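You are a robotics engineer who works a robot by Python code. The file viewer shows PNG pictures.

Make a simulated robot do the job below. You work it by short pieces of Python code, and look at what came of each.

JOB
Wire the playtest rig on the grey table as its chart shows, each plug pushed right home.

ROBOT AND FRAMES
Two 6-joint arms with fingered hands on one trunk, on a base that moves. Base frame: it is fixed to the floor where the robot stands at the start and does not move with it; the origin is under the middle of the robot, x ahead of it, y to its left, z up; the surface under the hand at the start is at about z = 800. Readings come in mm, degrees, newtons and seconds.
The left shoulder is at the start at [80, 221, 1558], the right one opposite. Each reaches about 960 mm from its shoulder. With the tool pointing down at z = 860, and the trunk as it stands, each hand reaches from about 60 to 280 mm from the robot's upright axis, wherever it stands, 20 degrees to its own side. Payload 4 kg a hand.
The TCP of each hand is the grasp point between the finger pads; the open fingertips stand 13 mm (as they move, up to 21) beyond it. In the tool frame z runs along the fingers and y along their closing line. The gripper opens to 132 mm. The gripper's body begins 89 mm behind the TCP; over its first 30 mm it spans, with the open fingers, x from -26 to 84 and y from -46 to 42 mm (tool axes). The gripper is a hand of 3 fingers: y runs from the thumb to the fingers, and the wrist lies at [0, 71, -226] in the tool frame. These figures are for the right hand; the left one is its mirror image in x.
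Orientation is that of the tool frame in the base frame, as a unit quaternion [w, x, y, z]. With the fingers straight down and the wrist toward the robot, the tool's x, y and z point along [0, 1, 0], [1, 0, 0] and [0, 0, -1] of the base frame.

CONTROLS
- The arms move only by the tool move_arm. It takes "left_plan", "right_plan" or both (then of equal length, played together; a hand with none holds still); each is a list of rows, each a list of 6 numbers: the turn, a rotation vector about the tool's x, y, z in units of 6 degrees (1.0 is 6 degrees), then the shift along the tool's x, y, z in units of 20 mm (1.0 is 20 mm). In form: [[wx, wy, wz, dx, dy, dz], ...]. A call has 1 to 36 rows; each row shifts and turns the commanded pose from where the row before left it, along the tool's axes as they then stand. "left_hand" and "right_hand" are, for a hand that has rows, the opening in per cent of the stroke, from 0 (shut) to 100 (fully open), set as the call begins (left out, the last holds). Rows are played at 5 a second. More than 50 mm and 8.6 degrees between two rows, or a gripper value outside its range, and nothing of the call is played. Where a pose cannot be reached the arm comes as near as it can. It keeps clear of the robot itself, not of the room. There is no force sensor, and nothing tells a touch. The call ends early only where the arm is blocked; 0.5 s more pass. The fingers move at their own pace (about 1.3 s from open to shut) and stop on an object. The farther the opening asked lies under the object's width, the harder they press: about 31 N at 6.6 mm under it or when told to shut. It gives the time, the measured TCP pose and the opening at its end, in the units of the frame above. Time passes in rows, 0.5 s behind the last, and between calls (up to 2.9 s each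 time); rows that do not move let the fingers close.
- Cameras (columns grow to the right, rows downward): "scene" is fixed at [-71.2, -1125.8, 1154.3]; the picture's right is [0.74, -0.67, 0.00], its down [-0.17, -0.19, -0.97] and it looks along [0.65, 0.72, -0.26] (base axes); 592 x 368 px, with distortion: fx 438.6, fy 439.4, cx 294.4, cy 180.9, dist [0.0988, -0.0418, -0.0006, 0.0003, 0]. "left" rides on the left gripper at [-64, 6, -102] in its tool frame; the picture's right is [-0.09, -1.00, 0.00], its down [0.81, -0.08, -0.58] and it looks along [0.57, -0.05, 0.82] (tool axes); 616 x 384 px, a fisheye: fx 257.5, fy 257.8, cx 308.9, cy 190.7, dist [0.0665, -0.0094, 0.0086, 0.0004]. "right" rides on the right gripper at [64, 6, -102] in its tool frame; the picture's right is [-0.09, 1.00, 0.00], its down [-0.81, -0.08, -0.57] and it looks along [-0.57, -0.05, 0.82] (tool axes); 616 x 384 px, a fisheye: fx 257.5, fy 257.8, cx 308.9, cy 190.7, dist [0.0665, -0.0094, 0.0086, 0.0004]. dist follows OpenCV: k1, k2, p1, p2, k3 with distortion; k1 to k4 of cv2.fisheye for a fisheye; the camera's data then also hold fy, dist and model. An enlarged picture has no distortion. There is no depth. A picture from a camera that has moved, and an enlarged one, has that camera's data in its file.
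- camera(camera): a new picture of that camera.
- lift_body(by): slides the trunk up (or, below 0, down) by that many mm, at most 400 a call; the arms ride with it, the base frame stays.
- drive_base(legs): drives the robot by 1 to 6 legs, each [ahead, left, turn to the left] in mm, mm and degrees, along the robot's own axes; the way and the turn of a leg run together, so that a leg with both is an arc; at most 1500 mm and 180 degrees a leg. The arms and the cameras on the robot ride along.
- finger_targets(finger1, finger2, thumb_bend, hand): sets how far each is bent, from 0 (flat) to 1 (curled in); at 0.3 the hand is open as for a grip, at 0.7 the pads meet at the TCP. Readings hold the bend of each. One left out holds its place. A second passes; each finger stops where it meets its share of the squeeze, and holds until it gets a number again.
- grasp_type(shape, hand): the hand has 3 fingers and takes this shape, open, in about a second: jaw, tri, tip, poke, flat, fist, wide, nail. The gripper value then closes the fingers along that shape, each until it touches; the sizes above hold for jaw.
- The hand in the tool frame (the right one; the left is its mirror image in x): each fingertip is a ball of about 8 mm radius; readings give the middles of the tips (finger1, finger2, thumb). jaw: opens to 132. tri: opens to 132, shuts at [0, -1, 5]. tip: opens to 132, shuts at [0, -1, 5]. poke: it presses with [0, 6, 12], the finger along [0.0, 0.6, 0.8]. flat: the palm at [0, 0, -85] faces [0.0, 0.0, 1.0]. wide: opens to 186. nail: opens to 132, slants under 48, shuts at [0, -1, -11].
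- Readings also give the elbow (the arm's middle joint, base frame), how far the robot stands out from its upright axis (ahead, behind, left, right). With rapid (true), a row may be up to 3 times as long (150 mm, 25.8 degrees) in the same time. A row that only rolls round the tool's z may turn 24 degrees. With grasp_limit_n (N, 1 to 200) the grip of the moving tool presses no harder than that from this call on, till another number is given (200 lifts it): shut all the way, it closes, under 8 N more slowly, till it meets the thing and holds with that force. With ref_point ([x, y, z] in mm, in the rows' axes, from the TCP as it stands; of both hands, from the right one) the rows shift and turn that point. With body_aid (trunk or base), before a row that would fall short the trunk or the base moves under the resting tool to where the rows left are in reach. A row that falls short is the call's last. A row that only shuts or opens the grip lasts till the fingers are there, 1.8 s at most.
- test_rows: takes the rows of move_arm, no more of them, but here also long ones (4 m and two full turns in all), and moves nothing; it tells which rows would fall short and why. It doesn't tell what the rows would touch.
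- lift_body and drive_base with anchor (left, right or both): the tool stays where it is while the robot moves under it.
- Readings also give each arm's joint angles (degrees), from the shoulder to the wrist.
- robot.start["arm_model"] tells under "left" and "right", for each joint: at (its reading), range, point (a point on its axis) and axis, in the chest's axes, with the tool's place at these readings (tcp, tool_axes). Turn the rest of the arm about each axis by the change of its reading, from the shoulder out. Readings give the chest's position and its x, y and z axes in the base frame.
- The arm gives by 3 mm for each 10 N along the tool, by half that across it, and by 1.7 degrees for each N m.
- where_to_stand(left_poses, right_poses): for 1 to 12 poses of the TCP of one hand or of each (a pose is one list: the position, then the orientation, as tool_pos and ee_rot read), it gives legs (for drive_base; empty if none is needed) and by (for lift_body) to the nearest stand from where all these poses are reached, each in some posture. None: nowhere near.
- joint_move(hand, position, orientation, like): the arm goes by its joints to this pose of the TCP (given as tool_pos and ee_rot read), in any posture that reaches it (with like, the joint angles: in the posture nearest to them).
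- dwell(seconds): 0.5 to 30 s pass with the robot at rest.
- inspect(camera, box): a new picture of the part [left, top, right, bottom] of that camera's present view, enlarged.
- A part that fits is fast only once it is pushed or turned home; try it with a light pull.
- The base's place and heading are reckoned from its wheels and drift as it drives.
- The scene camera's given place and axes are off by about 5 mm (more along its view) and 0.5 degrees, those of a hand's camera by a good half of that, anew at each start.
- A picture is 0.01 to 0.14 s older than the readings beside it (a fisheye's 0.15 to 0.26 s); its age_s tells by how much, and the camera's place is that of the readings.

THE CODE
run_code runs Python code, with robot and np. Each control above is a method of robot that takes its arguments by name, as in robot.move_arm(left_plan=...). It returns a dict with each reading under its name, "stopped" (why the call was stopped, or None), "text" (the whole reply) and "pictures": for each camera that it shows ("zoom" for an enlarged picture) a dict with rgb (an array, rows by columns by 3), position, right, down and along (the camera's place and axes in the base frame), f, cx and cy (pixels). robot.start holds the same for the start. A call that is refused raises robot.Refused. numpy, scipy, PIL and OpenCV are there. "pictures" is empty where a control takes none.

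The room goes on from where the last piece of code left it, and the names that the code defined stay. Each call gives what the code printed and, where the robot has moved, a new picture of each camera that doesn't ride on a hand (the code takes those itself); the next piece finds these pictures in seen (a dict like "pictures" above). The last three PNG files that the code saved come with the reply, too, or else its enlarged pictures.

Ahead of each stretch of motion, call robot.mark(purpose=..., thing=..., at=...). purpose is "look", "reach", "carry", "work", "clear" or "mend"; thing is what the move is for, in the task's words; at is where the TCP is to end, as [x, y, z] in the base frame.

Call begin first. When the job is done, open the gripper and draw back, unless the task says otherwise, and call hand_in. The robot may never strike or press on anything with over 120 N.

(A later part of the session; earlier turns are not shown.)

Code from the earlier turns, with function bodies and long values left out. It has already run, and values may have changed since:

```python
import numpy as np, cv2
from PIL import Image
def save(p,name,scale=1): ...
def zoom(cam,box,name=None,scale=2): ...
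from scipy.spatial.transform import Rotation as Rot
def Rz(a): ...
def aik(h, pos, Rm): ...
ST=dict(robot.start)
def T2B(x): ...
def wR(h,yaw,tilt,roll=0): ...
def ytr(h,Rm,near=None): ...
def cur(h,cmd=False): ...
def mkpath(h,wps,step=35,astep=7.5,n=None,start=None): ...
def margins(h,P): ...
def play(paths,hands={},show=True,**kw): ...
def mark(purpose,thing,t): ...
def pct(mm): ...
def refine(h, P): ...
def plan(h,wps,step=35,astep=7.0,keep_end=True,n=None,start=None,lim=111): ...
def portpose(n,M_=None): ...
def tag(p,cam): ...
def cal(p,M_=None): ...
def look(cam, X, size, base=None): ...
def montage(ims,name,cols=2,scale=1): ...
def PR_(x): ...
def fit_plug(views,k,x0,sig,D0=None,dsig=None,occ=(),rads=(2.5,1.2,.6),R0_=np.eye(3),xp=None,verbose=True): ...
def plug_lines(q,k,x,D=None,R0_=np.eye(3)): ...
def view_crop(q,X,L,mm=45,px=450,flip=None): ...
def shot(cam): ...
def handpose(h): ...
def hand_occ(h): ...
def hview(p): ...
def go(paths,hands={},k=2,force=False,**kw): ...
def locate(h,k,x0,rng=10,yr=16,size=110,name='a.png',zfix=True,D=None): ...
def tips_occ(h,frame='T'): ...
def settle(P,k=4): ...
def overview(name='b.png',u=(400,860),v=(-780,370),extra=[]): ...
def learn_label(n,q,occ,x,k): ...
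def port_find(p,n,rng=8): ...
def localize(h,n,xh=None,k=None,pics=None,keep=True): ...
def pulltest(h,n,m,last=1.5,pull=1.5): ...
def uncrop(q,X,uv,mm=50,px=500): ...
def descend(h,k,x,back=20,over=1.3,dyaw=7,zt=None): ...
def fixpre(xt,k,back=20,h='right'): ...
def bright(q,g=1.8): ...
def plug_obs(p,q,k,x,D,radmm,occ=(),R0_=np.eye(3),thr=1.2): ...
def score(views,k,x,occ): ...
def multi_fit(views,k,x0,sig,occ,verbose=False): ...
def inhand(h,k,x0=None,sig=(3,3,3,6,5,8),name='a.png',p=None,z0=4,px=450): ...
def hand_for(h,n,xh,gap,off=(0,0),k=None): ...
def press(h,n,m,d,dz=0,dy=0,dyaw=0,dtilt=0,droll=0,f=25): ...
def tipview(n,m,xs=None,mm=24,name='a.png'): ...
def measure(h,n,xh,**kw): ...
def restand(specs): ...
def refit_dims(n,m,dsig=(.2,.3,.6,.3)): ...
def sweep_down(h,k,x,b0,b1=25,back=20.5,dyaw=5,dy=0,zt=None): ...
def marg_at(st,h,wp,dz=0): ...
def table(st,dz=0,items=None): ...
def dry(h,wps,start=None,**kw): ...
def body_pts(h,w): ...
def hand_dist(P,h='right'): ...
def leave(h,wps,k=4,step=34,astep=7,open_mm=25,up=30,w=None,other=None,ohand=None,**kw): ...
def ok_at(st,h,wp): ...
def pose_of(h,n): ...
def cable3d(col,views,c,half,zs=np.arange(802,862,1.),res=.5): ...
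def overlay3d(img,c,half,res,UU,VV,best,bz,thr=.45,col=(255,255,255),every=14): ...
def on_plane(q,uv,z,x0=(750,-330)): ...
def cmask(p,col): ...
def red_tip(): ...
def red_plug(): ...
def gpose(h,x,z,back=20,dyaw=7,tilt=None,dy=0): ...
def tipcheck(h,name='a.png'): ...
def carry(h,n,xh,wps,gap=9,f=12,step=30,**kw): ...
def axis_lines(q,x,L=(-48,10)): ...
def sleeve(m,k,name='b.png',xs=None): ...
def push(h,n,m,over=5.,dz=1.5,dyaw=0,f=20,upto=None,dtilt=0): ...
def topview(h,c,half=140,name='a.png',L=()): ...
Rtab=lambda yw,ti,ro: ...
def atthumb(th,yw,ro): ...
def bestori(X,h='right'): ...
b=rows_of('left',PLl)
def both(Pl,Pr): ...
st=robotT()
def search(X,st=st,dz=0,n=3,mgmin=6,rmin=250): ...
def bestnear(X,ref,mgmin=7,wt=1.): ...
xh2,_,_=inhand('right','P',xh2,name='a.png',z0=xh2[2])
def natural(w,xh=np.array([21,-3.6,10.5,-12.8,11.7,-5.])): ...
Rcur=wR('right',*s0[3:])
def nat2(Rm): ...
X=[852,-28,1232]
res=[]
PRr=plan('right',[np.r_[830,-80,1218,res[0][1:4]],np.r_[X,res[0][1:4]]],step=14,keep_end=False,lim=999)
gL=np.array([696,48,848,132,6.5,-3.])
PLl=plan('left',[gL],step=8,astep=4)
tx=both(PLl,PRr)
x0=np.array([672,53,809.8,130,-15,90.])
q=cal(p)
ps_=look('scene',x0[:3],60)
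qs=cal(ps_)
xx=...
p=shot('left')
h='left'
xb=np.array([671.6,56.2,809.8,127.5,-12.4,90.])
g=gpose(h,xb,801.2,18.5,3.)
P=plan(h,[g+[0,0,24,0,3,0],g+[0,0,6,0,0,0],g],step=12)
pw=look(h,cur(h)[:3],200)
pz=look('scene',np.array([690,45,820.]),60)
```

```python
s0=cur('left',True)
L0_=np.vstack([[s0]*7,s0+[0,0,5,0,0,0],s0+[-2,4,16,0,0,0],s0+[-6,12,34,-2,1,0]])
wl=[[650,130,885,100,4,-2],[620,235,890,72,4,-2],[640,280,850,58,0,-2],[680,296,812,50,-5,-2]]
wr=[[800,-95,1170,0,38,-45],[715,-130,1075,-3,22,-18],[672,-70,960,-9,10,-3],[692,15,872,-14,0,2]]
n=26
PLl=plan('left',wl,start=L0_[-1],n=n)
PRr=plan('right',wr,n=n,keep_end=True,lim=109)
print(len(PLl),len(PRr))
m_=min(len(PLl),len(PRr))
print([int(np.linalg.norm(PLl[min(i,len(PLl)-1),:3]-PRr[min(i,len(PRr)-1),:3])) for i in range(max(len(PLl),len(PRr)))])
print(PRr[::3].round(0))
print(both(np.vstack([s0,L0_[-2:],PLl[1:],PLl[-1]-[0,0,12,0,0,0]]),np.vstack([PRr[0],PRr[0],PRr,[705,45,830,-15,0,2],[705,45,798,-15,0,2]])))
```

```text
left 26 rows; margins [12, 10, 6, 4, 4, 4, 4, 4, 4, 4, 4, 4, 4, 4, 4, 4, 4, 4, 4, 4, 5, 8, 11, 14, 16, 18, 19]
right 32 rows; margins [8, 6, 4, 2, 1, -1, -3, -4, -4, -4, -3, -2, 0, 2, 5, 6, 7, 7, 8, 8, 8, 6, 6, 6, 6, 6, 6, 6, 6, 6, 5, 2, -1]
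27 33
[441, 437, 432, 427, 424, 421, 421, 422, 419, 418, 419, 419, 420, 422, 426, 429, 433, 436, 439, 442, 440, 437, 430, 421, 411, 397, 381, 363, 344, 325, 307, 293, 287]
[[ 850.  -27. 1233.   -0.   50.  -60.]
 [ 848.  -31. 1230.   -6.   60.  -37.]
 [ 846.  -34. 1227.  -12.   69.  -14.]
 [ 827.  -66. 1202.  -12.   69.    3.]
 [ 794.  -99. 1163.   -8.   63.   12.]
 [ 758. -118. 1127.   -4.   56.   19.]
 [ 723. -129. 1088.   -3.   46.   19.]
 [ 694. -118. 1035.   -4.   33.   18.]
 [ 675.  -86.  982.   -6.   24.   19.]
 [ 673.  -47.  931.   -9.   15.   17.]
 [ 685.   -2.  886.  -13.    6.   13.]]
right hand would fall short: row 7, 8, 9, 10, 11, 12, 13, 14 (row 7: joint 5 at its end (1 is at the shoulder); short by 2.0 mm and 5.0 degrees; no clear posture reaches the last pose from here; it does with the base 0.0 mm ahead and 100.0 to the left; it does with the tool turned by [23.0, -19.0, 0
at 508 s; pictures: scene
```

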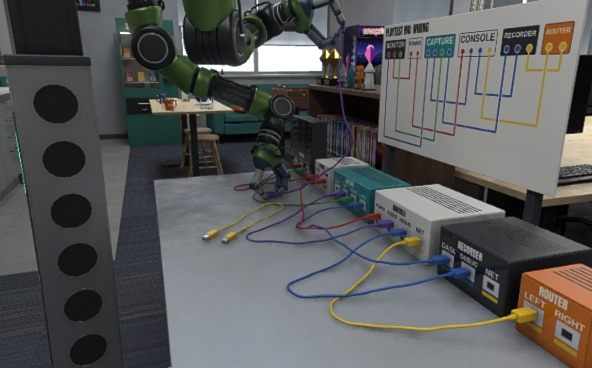

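```python
def mgR(h,X,Rm):
    c=np.array(ST['chest position']);C=np.array(ST['chest axes']).T
    return aik(h,C.T@(X+[0,0,4]-c),C.T@Rm)[1]
def fixori(h,P,mg=6.5,ends=True):
    rv=np.zeros((len(P),3));Rs=[wR(h,*p[3:]) for p in P];Xs=[T2B(p[:3]) for p in P]
    f=lambda i,r: mgR(h,Xs[i],Rot.from_rotvec(np.radians(r)).as_matrix()@Rs[i])
    for rnd in range(4):
        for i in range(1,len(P)-(1 if ends else 0)):
            for it in range(40):
                m0=f(i,rv[i])
                if m0>=mg: break
                g=np.array([f(i,rv[i]+e)-f(i,rv[i]-e) for e in np.eye(3)]);rv[i]+=g/max(np.linalg.norm(g),1e-6)*1.
        if rnd<3: rv[1:-1]=(rv[:-2]+2*rv[1:-1]+rv[2:])/4
    Q=P.copy()
    for i in range(1,len(P)):
        Q[i,3:]=ytr(h,Rot.from_rotvec(np.radians(rv[i])).as_matrix()@Rs[i],P[i,3])
    return Q
def plan2(h,wps,step=32,astep=6.5,n=None,start=None,mg=6.5,ends=True):
    P=refine(h,fixori(h,mkpath(h,wps,step,astep,n,start),mg,ends));print(h,len(P)-1,'rows; margins',[round(x[1]) for x in margins(h,P)]);return P
for yw in (-15,0,15,30):
    print(yw,[round(marg_at(st,'right',np.array([705,45,z,yw,0,2.]))[1]) for z in (798,830,870)])
wr=[[800,-95,1170,5,36,-45],[725,-130,1075,5,22,-20],[680,-70,960,5,10,-3],[695,15,862,5,0,2]]
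PLl=plan2('left',wl,start=L0_[-1],n=n)
PRr=plan2('right',wr,n=n)
print([int(np.linalg.norm(PLl[min(i,len(PLl)-1),:3]-PRr[min(i,len(PRr)-1),:3])) for i in range(max(len(PLl),len(PRr)))])
print(PRr[::3].round(0),PLl[::3].round(0))
print(both(np.vstack([s0,L0_[-2:],PLl[1:],PLl[-1]-[0,0,12,0,0,0]]),np.vstack([PRr[0],PRr[0],PRr,[705,45,830,5,0,2],[705,45,798,5,0,2]])))
```

```text
-15 [18, 9, 1]
0 [20, 12, 4]
15 [23, 16, 9]
30 [28, 22, 15]
left 26 rows; margins [12, 11, 8, 7, 7, 7, 7, 7, 7, 7, 7, 7, 7, 7, 7, 7, 7, 8, 8, 7, 8, 9, 11, 14, 16, 18, 19]
right 26 rows; margins [8, 8, 8, 7, 7, 7, 7, 7, 7, 7, 7, 7, 7, 7, 7, 7, 7, 7, 7, 7, 7, 7, 7, 7, 7, 7, 6]
[441, 432, 418, 406, 395, 386, 377, 372, 370, 370, 371, 372, 373, 372, 368, 362, 356, 350, 345, 341, 336, 330, 322, 312, 300, 290, 285]
[[ 850.  -27. 1233.   -0.   50.  -60.]
 [ 827.  -66. 1203.    8.   42.  -54.]
 [ 795.  -98. 1164.   18.   34.  -44.]
 [ 761. -119. 1124.   23.   31.  -31.]
 [ 727. -130. 1079.   23.   28.  -14.]
 [ 699. -114. 1026.   19.   23.   -1.]
 [ 681.  -80.  975.   15.   18.    6.]
 [ 681.  -43.  924.   11.   11.    8.]
 [ 689.   -1.  878.    7.    3.    6.]] [[677.  54. 835. 122.  -5.  -2.]
 [668.  77. 857. 117.  -3.  -6.]
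 [658. 107. 878. 110.  -1. -15.]
 [646. 140. 886.  99.   2. -18.]
 [633. 177. 888.  86.   5. -18.]
 [622. 214. 890.  74.   7. -14.]
 [622. 248. 886.  65.   6.  -9.]
 [637. 277. 855.  59.   1.  -3.]
 [667. 293. 823.  52.  -3.  -2.]]
every row is in reach
left
at 508 s; pictures: scene
```

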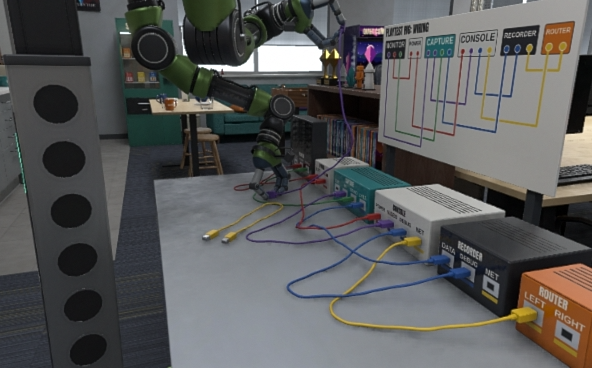

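```python
def retime(P,ts):
    s=np.arange(len(P));return np.array([np.interp(np.array(ts)*(len(P)-1),s,P[:,j]) for j in range(6)]).T
N=30;t=np.linspace(0,1,N+1)
Lp=retime(PLl,np.interp(t,[0,.36,.8,1],[0,.62,.86,1]));Rp=retime(PRr,np.interp(t,[0,.33,1],[0,.17,1]))
Lp=refine('left',Lp);Rp=refine('right',Rp);print(len(Lp),len(Rp))
print([int(np.linalg.norm(Lp[min(i,len(Lp)-1),:3]-Rp[min(i,len(Rp)-1),:3])) for i in range(max(len(Lp),len(Rp)))])
tx=both(np.vstack([s0,L0_[-2:],Lp[1:]]),np.vstack([Rp[0],Rp[0],Rp]));print(tx)
if 'short' not in tx:
    mark('mend','purple cable (lay it out flat)',Lp[-1])
    play({'left':L0_},{'left':0},grasp_limit_n=8)
    go({'left':Lp,'right':Rp},k=3)
    ps=overview('c.png',u=(390,860),v=(-350,370))
    pz=tag(zoom('scene',[150,120,350,245]),'scene');save(bright(pz,1.3),'a.png',2)
```

```text
31 31
[441, 433, 425, 418, 414, 415, 420, 428, 438, 449, 458, 463, 460, 457, 456, 454, 453, 449, 442, 432, 420, 407, 393, 379, 365, 351, 336, 321, 305, 291, 285]
every row is in reach
left 
left t=511.4 [677.99  52.98 836.49 122.85  -5.18  -1.93] gap 8.7 q [ -22.    1.   75.   28. -103.   39.] chestz 1558.2
left t=518.6 [677.44 293.95 809.75  50.23  -5.23  -2.02] gap 7.6 q [  3.   8.  62. -28. -96. -55.] chestz 1558.2
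right t=518.6 [695.73  16.05 859.78   4.91   0.02   1.94] gap 12.3 q [ -43.    8.   71.  -24. -109.  -40.] chestz 1558.2
at 519 s; pictures: scene, c.png, a.png
```

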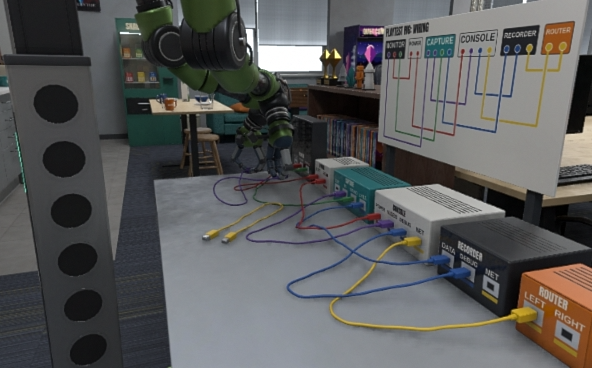

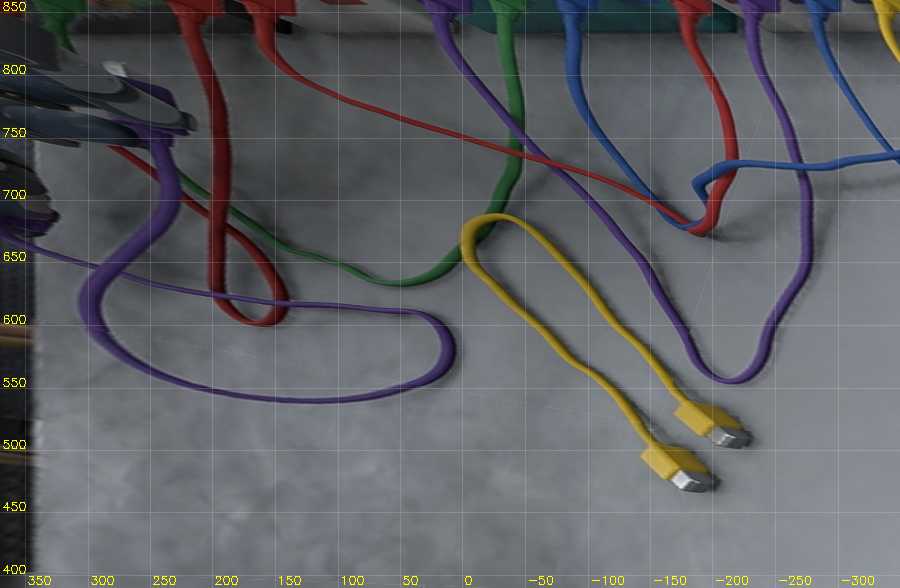

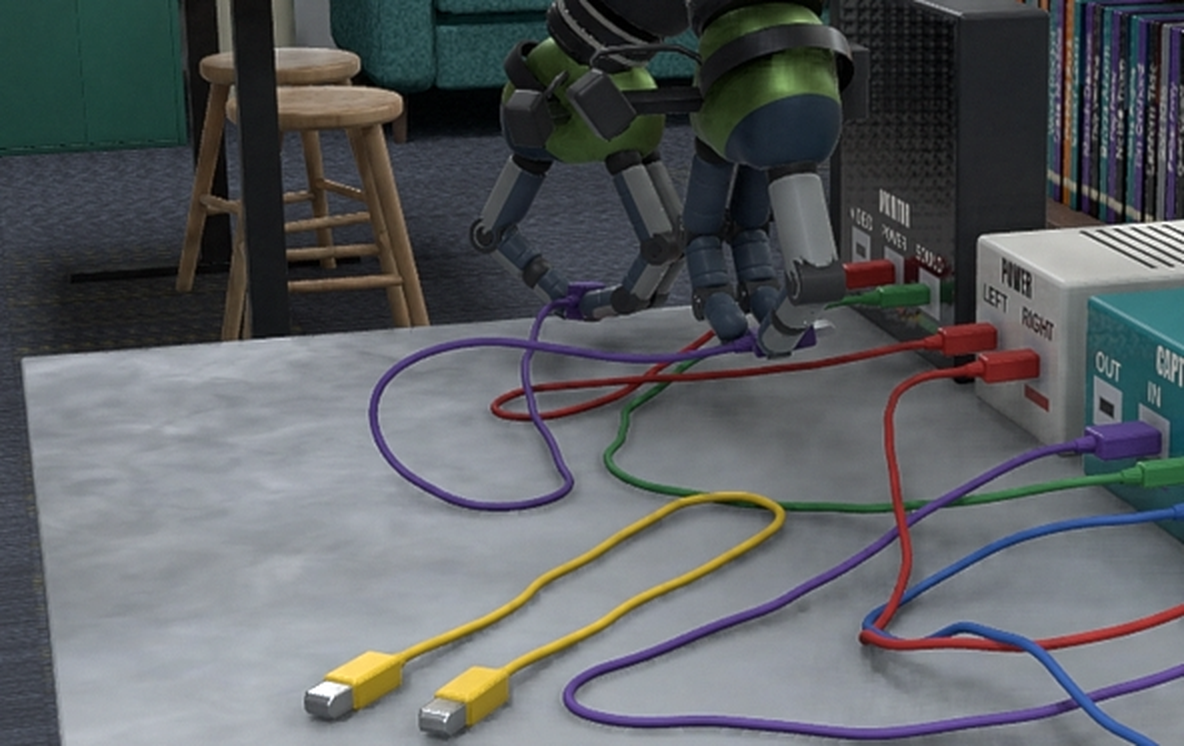

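```python
p=shot('left');save(bright(p,1.4),'a.png',2)
p=shot('right');save(bright(p,1.4),'b.png',2)
xh2,_,_=inhand('right','P',xh2,name='c.png',z0=xh2[2]);print(xh2,ST['right_fingertips'],ST['left_fingertips'])
```

```text
[33] [ 21.5   -3.92  10.15 -13.65  12.7   -5.54]
[ 21.5   -3.92  10.15 -13.65  12.7   -5.54] [[11.7, 12.7, -10.4], [-12.3, 15.0, -11.1], [0.1, -14.6, -12.2]] [[-11.7, 11.2, -10.8], [11.9, 12.1, -10.8], [0.0, -11.8, -11.7]]
at 519 s; pictures: a.png, b.png, c.png
```

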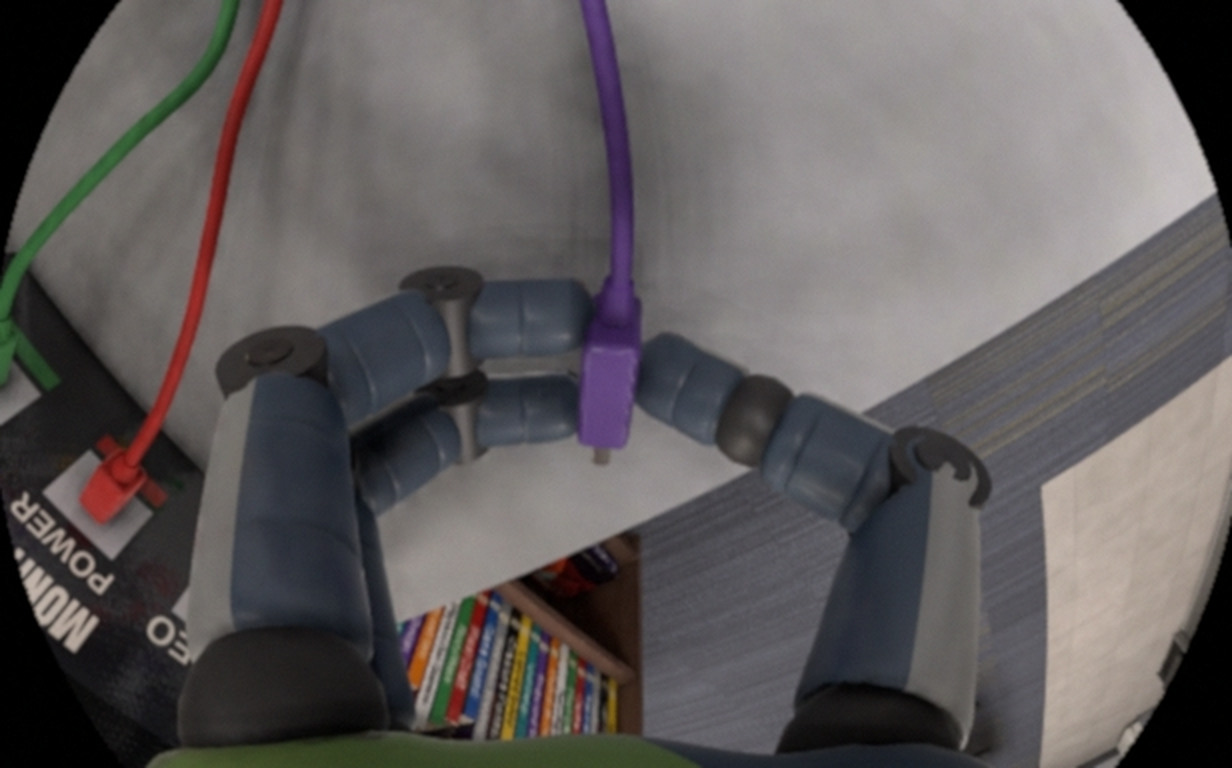

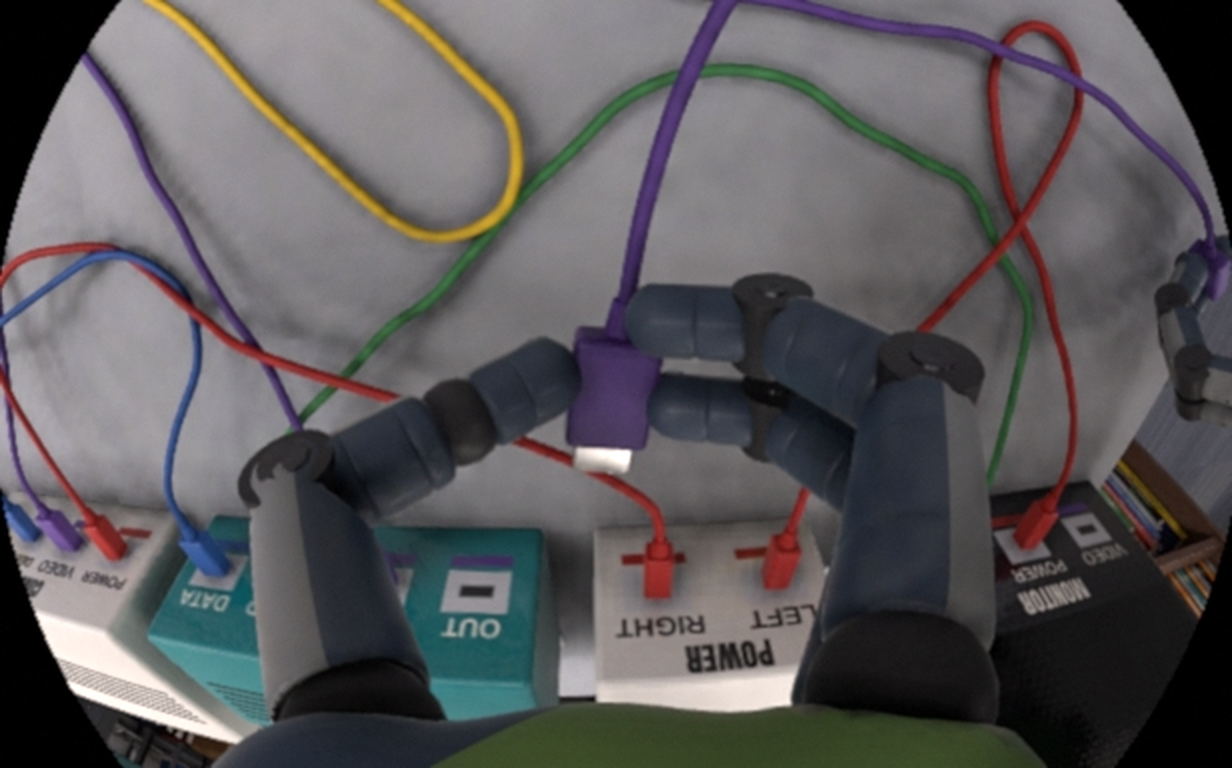

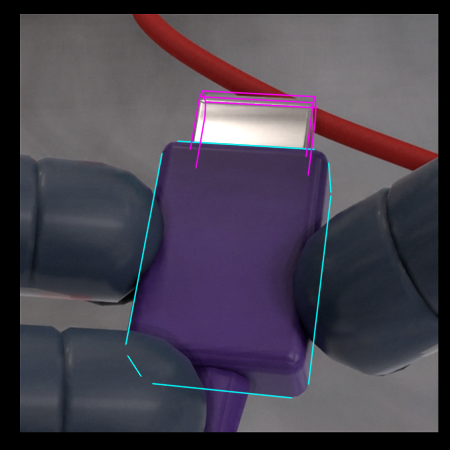

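```python
h='left';s0=cur(h);a=s0+[0,0,-8.8,0,0,0];d=Rz(50)[:,1]
mark('mend','purple plug (set it down flat)',a)
P=np.array([s0,s0+[0,0,-4.5,0,0,0],a+[0,0,1,0,0,0],a,a]);play({h:P},show=False)
b=a+np.r_[-d*5,0,0,0,0]
play({h:settle(np.array([a,a,(a+b)/2,b]),3)},{h:pct(44)})
pw=look(h,cur(h)[:3],220);Image.fromarray(cv2.resize(bright(pw,1.5)['rgb'][::-1,::-1].copy(),(600,600))).save('b.png')
pz=tag(zoom('scene',[150,120,350,245]),'scene');save(bright(pz,1.3),'a.png',2)
```

```text
Traceback (most recent call last):
  File "code263", line 4, in <module>
    b=a+np.r_[-d*5,0,0,0,0]
      ~^~~~~~~~~~~~~~~~~~~~
ValueError: operands could not be broadcast together with shapes (6,) (7,)
at 520 s; pictures: scene
```

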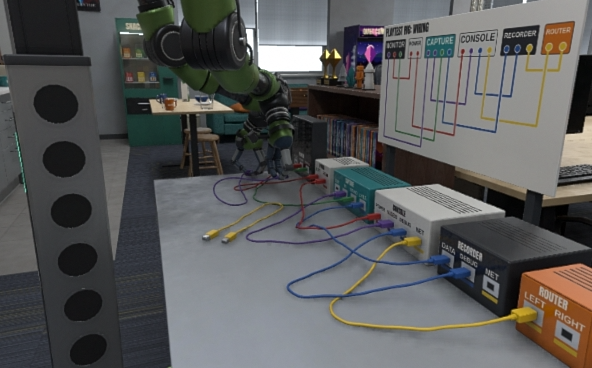

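```python
b=a+np.r_[-d*5,0,0,0]
play({h:settle(np.array([a,a,(a+b)/2,b]),3)},{h:pct(44)})
pw=look(h,cur(h)[:3],220);Image.fromarray(cv2.resize(bright(pw,1.5)['rgb'][::-1,::-1].copy(),(600,600))).save('b.png')
pz=tag(zoom('scene',[150,120,350,245]),'scene');save(bright(pz,1.3),'a.png',2)
```

```text
left t=521.9 [682.6  291.33 801.92  50.35  -5.25  -2.1 ] gap 43.8 q [  2.  10.  58. -28. -94. -53.] chestz 1558.2
at 522 s; pictures: scene, b.png, a.png
```

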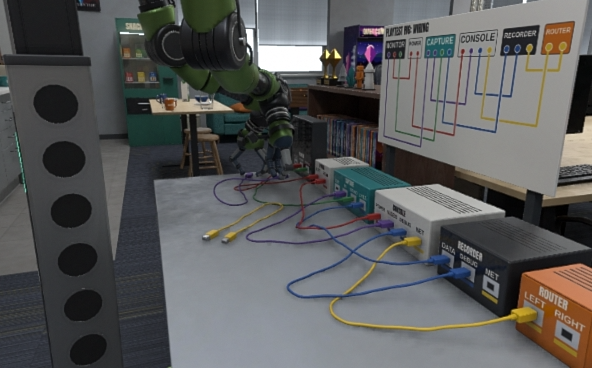

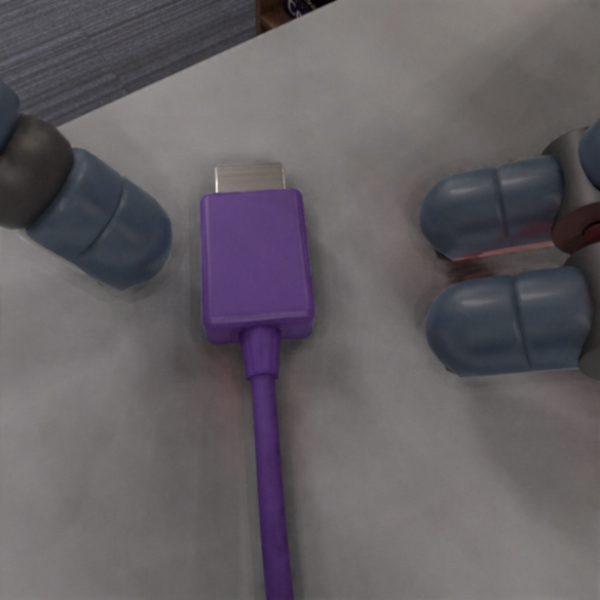

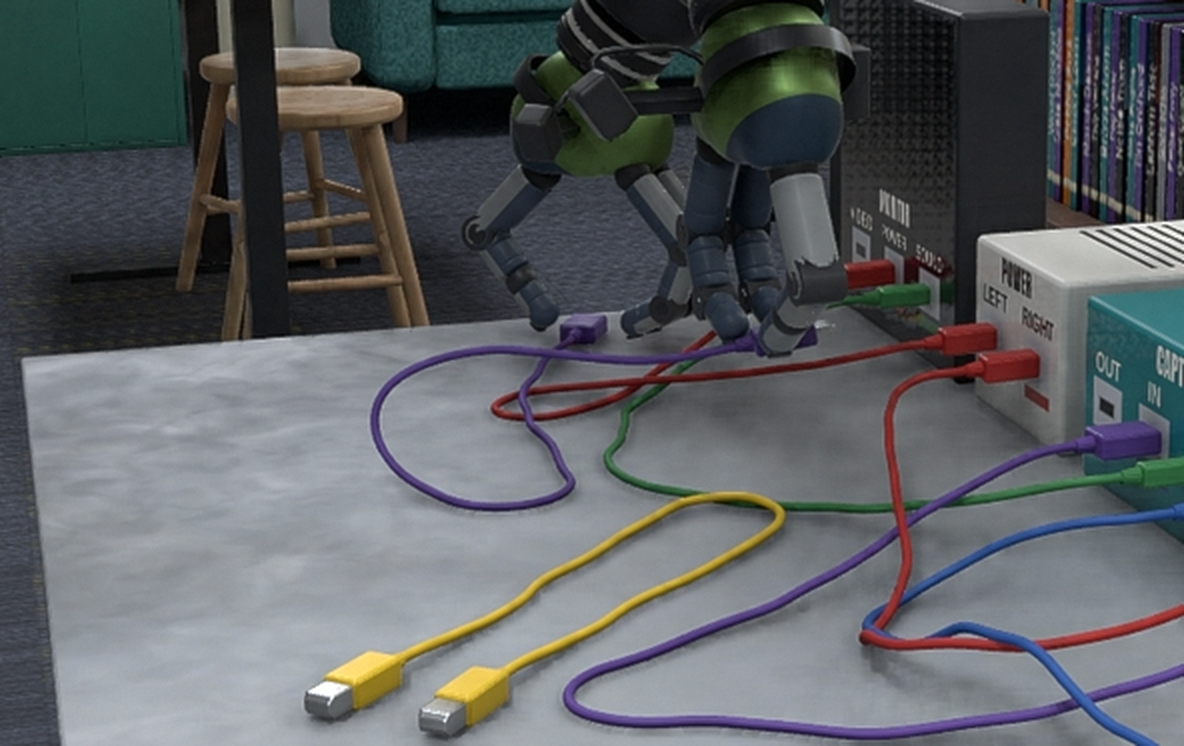

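```python
x,im=locate('left','P',[690,310,806,53,0,0],8,8,name=None);print(x);xb=x
p1=look('left',x[:3]+PR_(x)[:,0]*2,40);p2=look('right',portpose('Cap1')[0],40);P_,Hm=handpose('right');p3=look('right',P_+Hm@xh2[:3],40)
f=lambda p,g: cv2.resize(np.ascontiguousarray(bright(p,g)['rgb'][::-1,::-1]),(450,450))
montage([im,f(p1,1.6),f(p2,1.4),f(p3,1.)],'a.png',2)
```

```text
P x [684.88 310.13 804.62  60.61  -0.18  -0.25] sd [0.03 0.04 0.08 0.08 0.37 0.29]  [] [] [(79, 0.13)]
[684.88 310.13 804.62  60.61  -0.18  -0.25]
at 522 s; pictures: a.png
```

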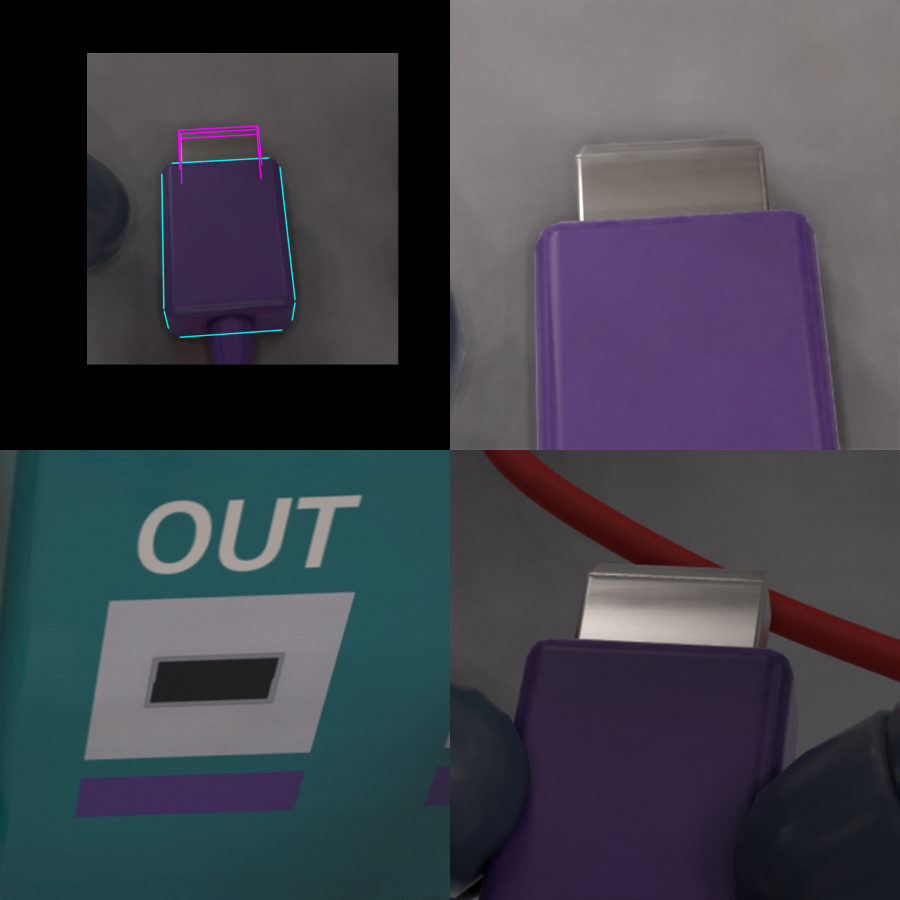

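```python
p2=look('right',portpose('Cap1')[0],22)
g=lambda p,ga: cv2.resize(np.clip((p['rgb'][::-1,::-1]/255.)**ga*300,0,255).astype(np.uint8),(600,600),interpolation=cv2.INTER_CUBIC)
p4=look('scene',portpose('Cap1')[0],14)
montage([g(p2,.5),cv2.resize(np.clip((p4['rgb']/255.)**.6*300,0,255).astype(np.uint8),(600,600))],'a.png',2)
```

```text
at 522 s; pictures: a.png
```

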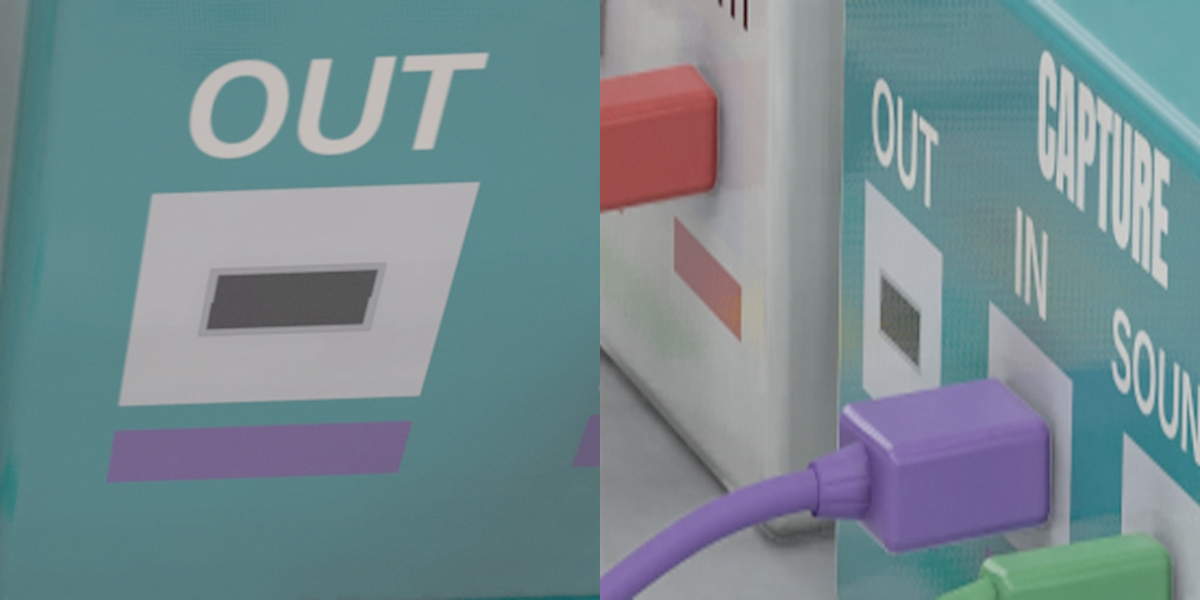

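```python
GTILT=6.5;GROLL=2.3
gL=gpose('left',xb,799.2-2.65-.2,19.3,3.5);sL=cur('left')
PLl=np.array([sL,sL+(gL-sL)*[.4,.4,.1,.35,.35,.4],sL+(gL-sL)*[.8,.8,.4,.7,.7,.8],gL+[0,0,1,0,0,0],gL])
eR=np.array([704,42,802.5,12,0,2.])
PRr=plan2('right',[[702,36,828,10,0,2],eR+[0,0,8,0,0,0],eR],step=13)
tx=both(PLl,PRr);print(tx)
if 'short' not in tx:
    mark('mend','purple plug (seat it anew in the fingers)',eR)
    go({'left':PLl,'right':PRr},k=1)
    play({'right':settle(np.array([eR,eR,eR-[0,0,2.5,0,0,0],eR-[0,0,4.8,0,0,0]]),2)},{'right':pct(27)})
    xtR,_,imR=inhand('right','P',z0=8,name=None,x0=np.array([21,-3,8,-13,0,-2.]),sig=(4,4,3,10,8,10))
    xtL,_,imL=inhand('left','P',z0=6,name=None)
    print(xtR,xtL,ST['right_fingertips'],ST['left_fingertips'])
    montage([imR,imL],'b.png',2)
    pz=tag(zoom('scene',[150,120,350,245]),'scene');save(bright(pz,1.3),'a.png',2)
```

```text
right 7 rows; margins [6, 7, 10, 12, 15, 18, 20, 21]
every row is in reach
left 
left t=523.7 [675.8  293.92 799.36  56.91   6.72  -1.73] gap 43.3 q [ -1.   4.  65. -31. -93. -38.] chestz 1558.3
right t=523.7 [703.66  39.88 803.67  11.91  -0.07   2.27] gap 12.7 q [-45.  17.  49. -25. -94. -39.] chestz 1558.3
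right t=525.7 [702.51  39.99 798.99  11.98  -0.13   2.47] gap 27.2 q [-45.  17.  47. -25. -93. -38.] chestz 1558.3
[4, 2, 1, 1, 1, 1, 0] [ 21.38  -9.12   8.5  -28.25  12.16  -2.06]
[73] [17.22  2.98  3.46  7.56 -6.84  2.39]
[ 21.38  -9.12   8.5  -28.25  12.16  -2.06] [17.22  2.98  3.46  7.56 -6.84  2.39] [[12.2, 21.6, -11.3], [-12.3, 20.6, -10.8], [-0.4, -21.7, -11.4]] [[-12.6, 30.6, -10.5], [11.7, 29.9, -10.5], [0.0, -31.0, -12.0]]
at 526 s; pictures: scene, b.png, a.png
```

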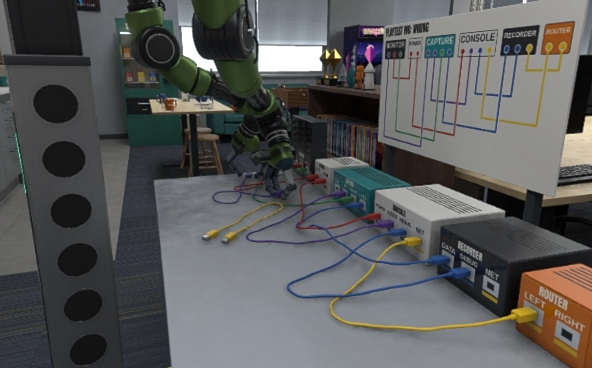

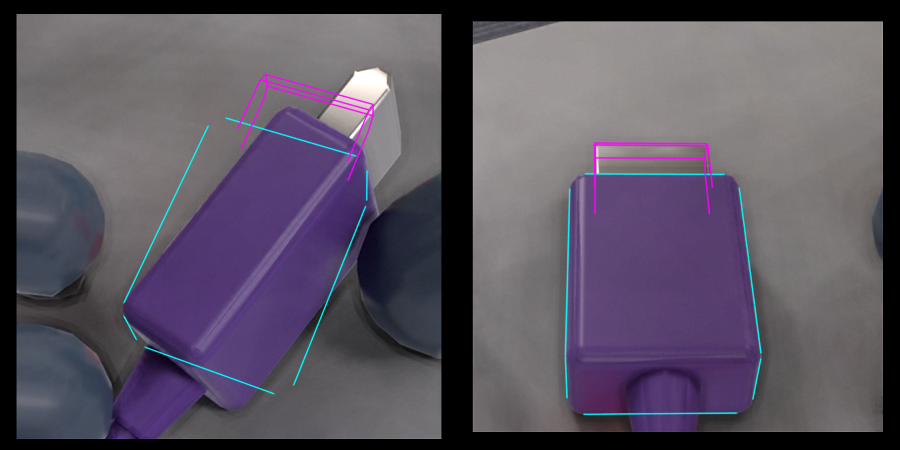

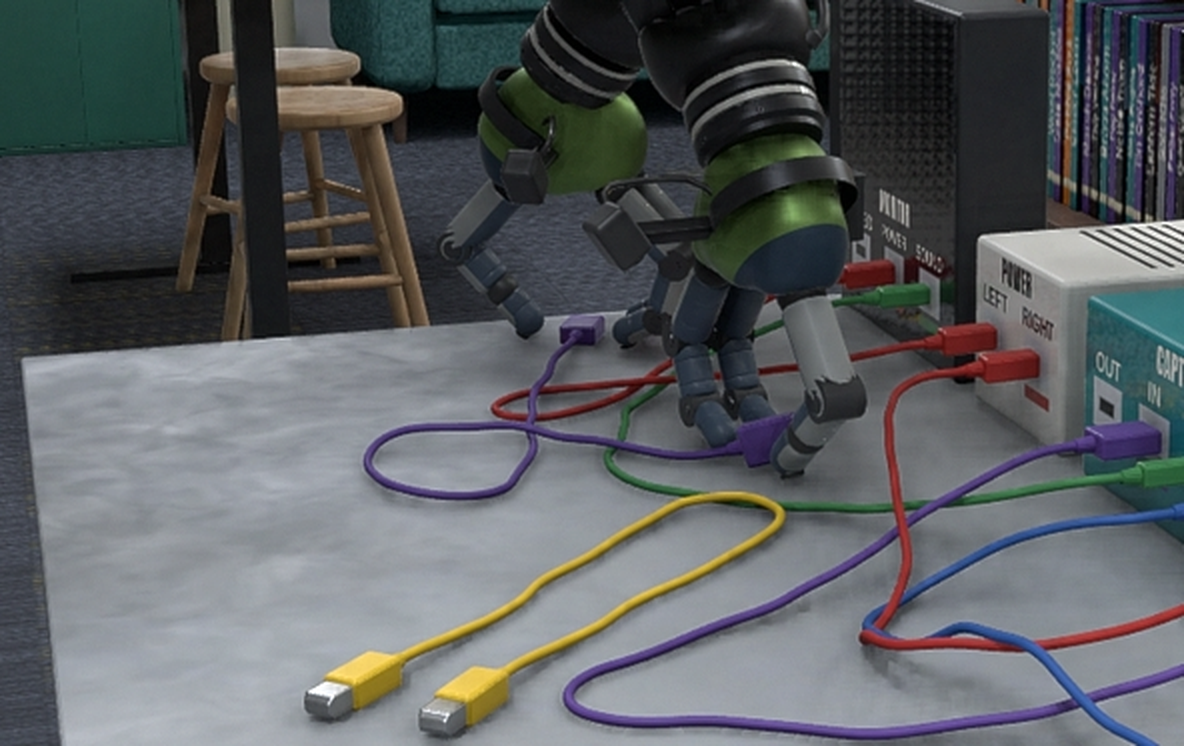

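```python
P_,Hm=handpose('right');p=look('right',P_+Hm@[12,0,12],130);q=hview(p);res=[]
for ro in (60,80,100,120):
  for yw in (-45,-35):
    for pi in (0,12):
        x1=np.array([20,-9,14,yw,pi,ro],float)
        xx,info=fit_plug([(p,q)],'P',x1,np.array([6,6,3,10,10.,20.]),occ=hand_occ('right'),rads=(5,4,3,2,1,.6));res.append(xx)
pw=look('right',cur('right')[:3],220);Image.fromarray(cv2.resize(bright(pw,1.5)['rgb'][::-1,::-1].copy(),(600,600))).save('b.png')
pz=look('scene',np.array([700,42,812.]),40);save(bright(pz,1.5),'a.png',2)
```

```text
P x [ 12.12 -10.45  19.92 -41.46   3.64   8.14] sd [1.01 0.61 0.47 2.68 9.31 2.39]  [] [] [(26, 0.1)]
P x [ 14.67 -11.27  16.48 -43.93  12.2   55.92] sd [ 1.25  0.67  0.42  2.84  9.44 19.66]  [] [] [(18, 0.05)]
P x [ 19.04  -9.98  13.67 -32.74   1.    15.81] sd [2.   0.77 2.16 1.01 3.9  0.71]  [] [] [(23, 0.15)]
P x [ 10.71 -12.23  18.66 -45.67  18.07  88.47] sd [0.09 0.03 0.12 0.13 0.22 0.15]  [] [] [(65, 0.18)]
P x [ 19.33 -10.59  12.13 -44.33  15.39 114.93] sd [0.84 0.29 1.49 2.01 4.22 0.58]  [] [] [(46, 0.17)]
P x [ 18.35  -7.31  12.72 -33.64   3.29 108.9 ] sd [0.2  0.18 0.34 0.75 2.11 0.38]  [] [] [(26, 0.37)]
P x [ 10.72 -12.23  18.65 -45.67  18.05  88.46] sd [0.09 0.03 0.12 0.13 0.22 0.15]  [] [] [(65, 0.17)]
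P x [ 10.72 -12.23  18.65 -45.68  18.07  88.46] sd [0.09 0.03 0.12 0.13 0.22 0.15]  [] [] [(67, 0.18)]
P x [  8.95  -8.79  22.39 -38.31  15.26 122.74] sd [0.2  0.11 0.21 0.34 0.85 0.35]  [] [] [(27, 1.38)]
P x [ 19.18 -10.72  12.56 -45.12  17.12 115.2 ] sd [0.74 0.27 1.3  1.78 3.71 0.58]  [] [] [(49, 0.15)]
P x [ 19.73 -10.46  11.34 -43.28  13.24 114.66] sd [0.87 0.3  1.52 2.   4.37 0.53]  [] [] [(43, 0.18)]
P x [ 19.13 -10.54  12.31 -44.71  16.25 115.06] sd [0.74 0.27 1.3  1.76 3.72 0.55]  [] [] [(46, 0.15)]
P x [ 17.63  -7.05  13.09 -32.81   0.77 110.6 ] sd [0.55 0.17 0.5  0.51 1.24 0.41]  [] [] [(22, 0.5)]
P x [ 19.05 -10.53  12.41 -44.8   16.42 115.07] sd [0.76 0.27 1.34 1.8  3.77 0.57]  [] [] [(48, 0.2)]
P x [ 19.49 -10.42  11.61 -43.39  13.39 114.61] sd [0.84 0.29 1.49 1.97 4.25 0.52]  [] [] [(48, 0.19)]
P x [ 19.23 -10.67  12.41 -44.86  16.54 115.11] sd [0.74 0.26 1.3  1.77 3.71 0.57]  [] [] [(48, 0.15)]
at 526 s; pictures: b.png, a.png
```

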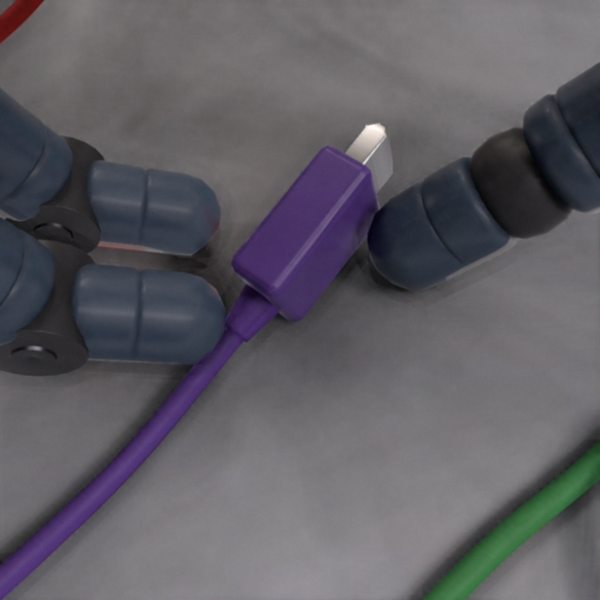

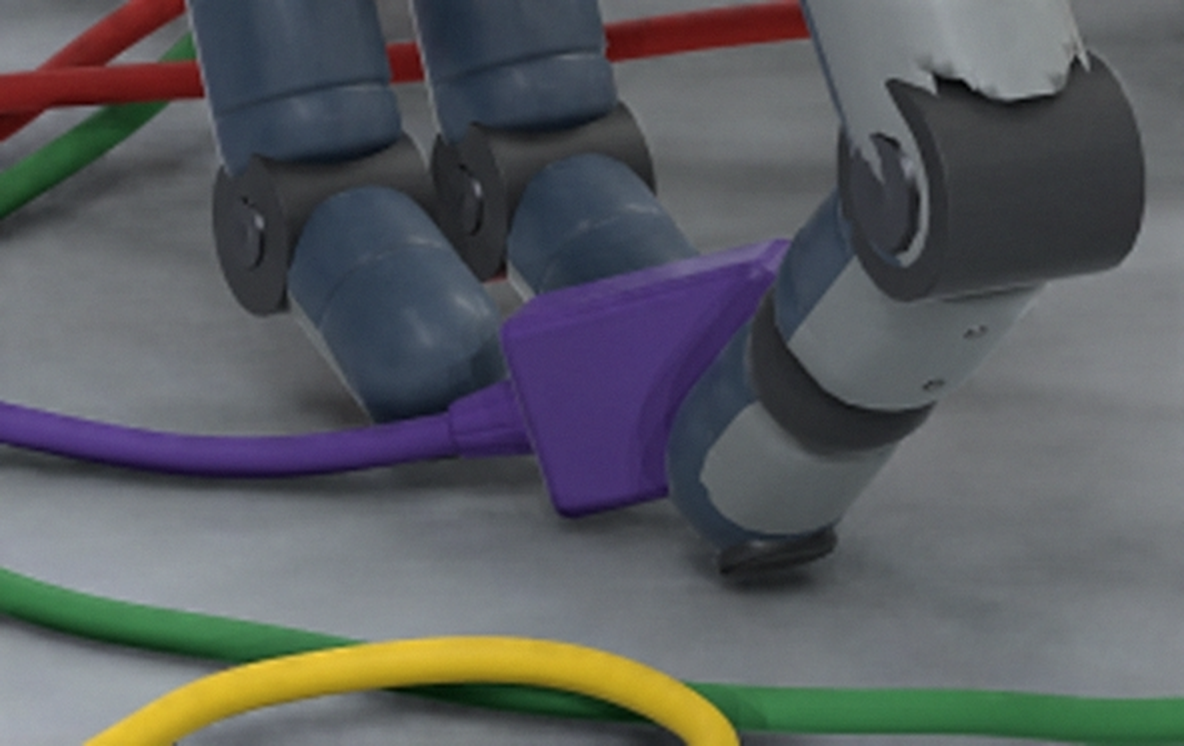

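```python
sL=cur('left',True);eL=sL+np.r_[Rz(sL[3])@[-2.3,2.4,0.],2.5,0,0]
sR=cur('right',True);eR=sR+[0,0,3,0,0,0]
play({'left':settle(np.array([sL,(sL+eL)/2+[0,0,.6,0,0,0],eL]),4),'right':settle(np.array([sR,eR,eR]),4)},{'left':pct(31),'right':pct(47)})
xtL,_,imL=inhand('left','P',z0=6,name=None);print(xtL,ST['left_fingertips'])
pw=look('right',cur('right')[:3],220);montage([imL,cv2.resize(bright(pw,1.5)['rgb'][::-1,::-1].copy(),(450,450))],'b.png',2)
pz=look('scene',np.array([650,80,812.]),100);save(bright(pz,1.5),'a.png',2)
```

```text
left t=527.4 [673.35 294.   797.89  59.28   6.54  -2.15] gap 30.4 q [ -0.   4.  65. -29. -94. -37.] chestz 1558.3
right t=527.4 [704.39  39.07 801.71  11.92  -0.12   2.34] gap 46.6 q [-45.  17.  48. -25. -94. -39.] chestz 1558.3
[75] [19.54 -0.52  3.94  5.21 -6.8   2.47]
[19.54 -0.52  3.94  5.21 -6.8   2.47] [[-11.9, 22.5, -10.2], [11.5, 23.6, -11.0], [-0.4, -23.9, -12.4]]
at 527 s; pictures: scene, b.png, a.png
```

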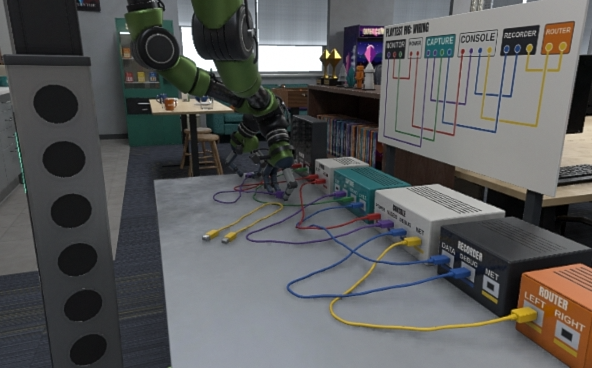

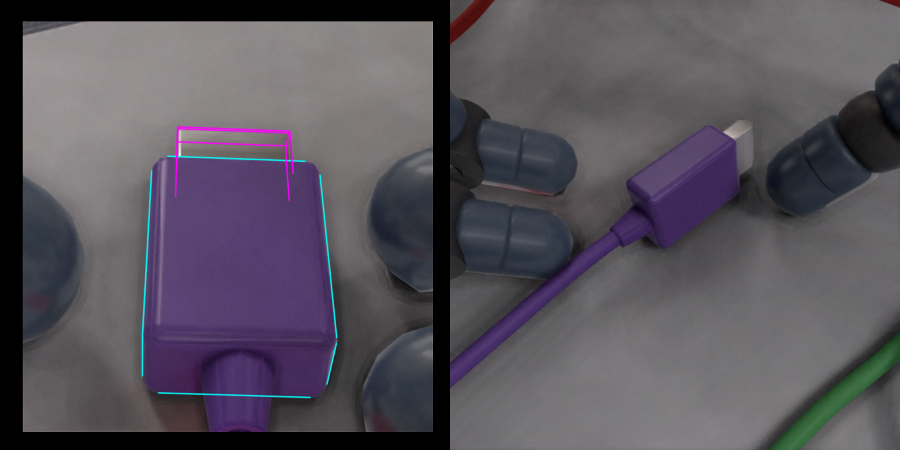

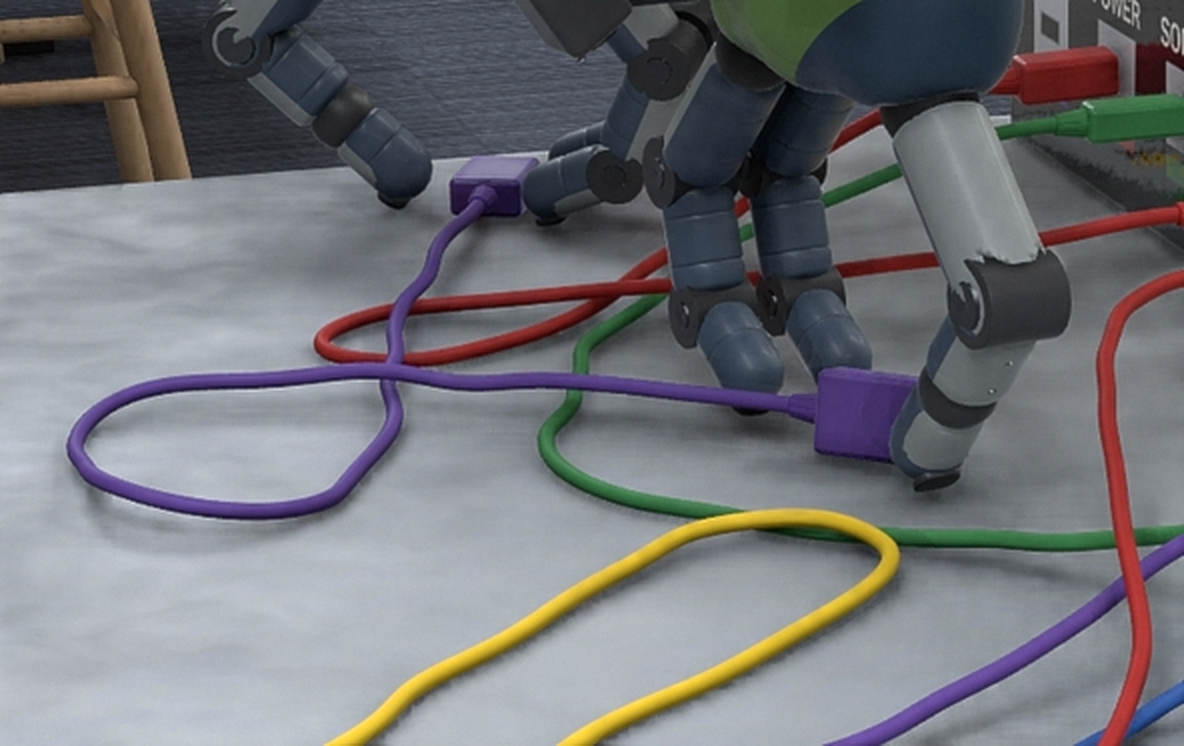

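```python
sL=cur('left',True);eL=sL+[0,0,-1.6,0,0,0]
mark('reach','purple plug',eL)
play({'left':np.array([sL,eL,eL])},show=False)
play({'left':settle(np.array([eL,eL]),4)},{'left':0},grasp_limit_n=6)
xhL,_,imL=inhand('left','P',z0=5.5,name=None);print(xhL,ST['left_fingertips'])
p=look('right',np.array([712,32,811.]),150);q=cal(p);ps_=look('scene',np.array([712,32,811.]),50);qs=cal(ps_);res=[]
for yw in (-48,-40):
  for dx in (0,5):
    x1=np.array([720+dx,22,810.6,yw,0,90.])
    xx,_=fit_plug([(p,q)],'P',x1,np.array([6,6,1,10,4.,4.]),occ=tips_occ('right'),rads=(6,5,4,3,2,1,.6));res.append(xx)
xa=res[0]
montage([imL,view_crop(bright(q,1.5),xa[:3]-PR_(xa)[:,0]*10,plug_lines(q,'P',xa),75,450),view_crop(bright(qs,1.5),xa[:3]-PR_(xa)[:,0]*10,plug_lines(qs,'P',xa),90,450,flip=False)],'c.png',3)
```

```text
left t=529.9 [672.11 294.19 796.3   59.39   6.62  -2.17] gap 16.6 q [ -0.   3.  65. -29. -94. -37.] chestz 1558.3
[37, 37, 36, 28, 28, 28, 27] [19.69  3.46  5.51 12.54 -6.35  4.23]
[19.69  3.46  5.51 12.54 -6.35  4.23] [[-11.9, 14.2, -10.8], [12.4, 14.8, -11.4], [-0.1, -16.5, -14.5]]
P x [718.02  25.64 810.76 -43.37   0.28  79.1 ] sd [0.09 0.03 0.13 0.17 0.26 0.24]  [] [] [(72, 0.15)]
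P x [718.03  25.65 810.75 -43.36   0.28  79.07] sd [0.08 0.03 0.12 0.17 0.26 0.23]  [] [] [(72, 0.16)]
P x [718.02  25.64 810.76 -43.36   0.28  79.09] sd [0.09 0.03 0.13 0.17 0.27 0.24]  [] [] [(71, 0.15)]
P x [718.02  25.64 810.76 -43.36   0.28  79.09] sd [0.09 0.03 0.13 0.17 0.27 0.24]  [] [] [(71, 0.15)]
at 530 s; pictures: scene, c.png
```

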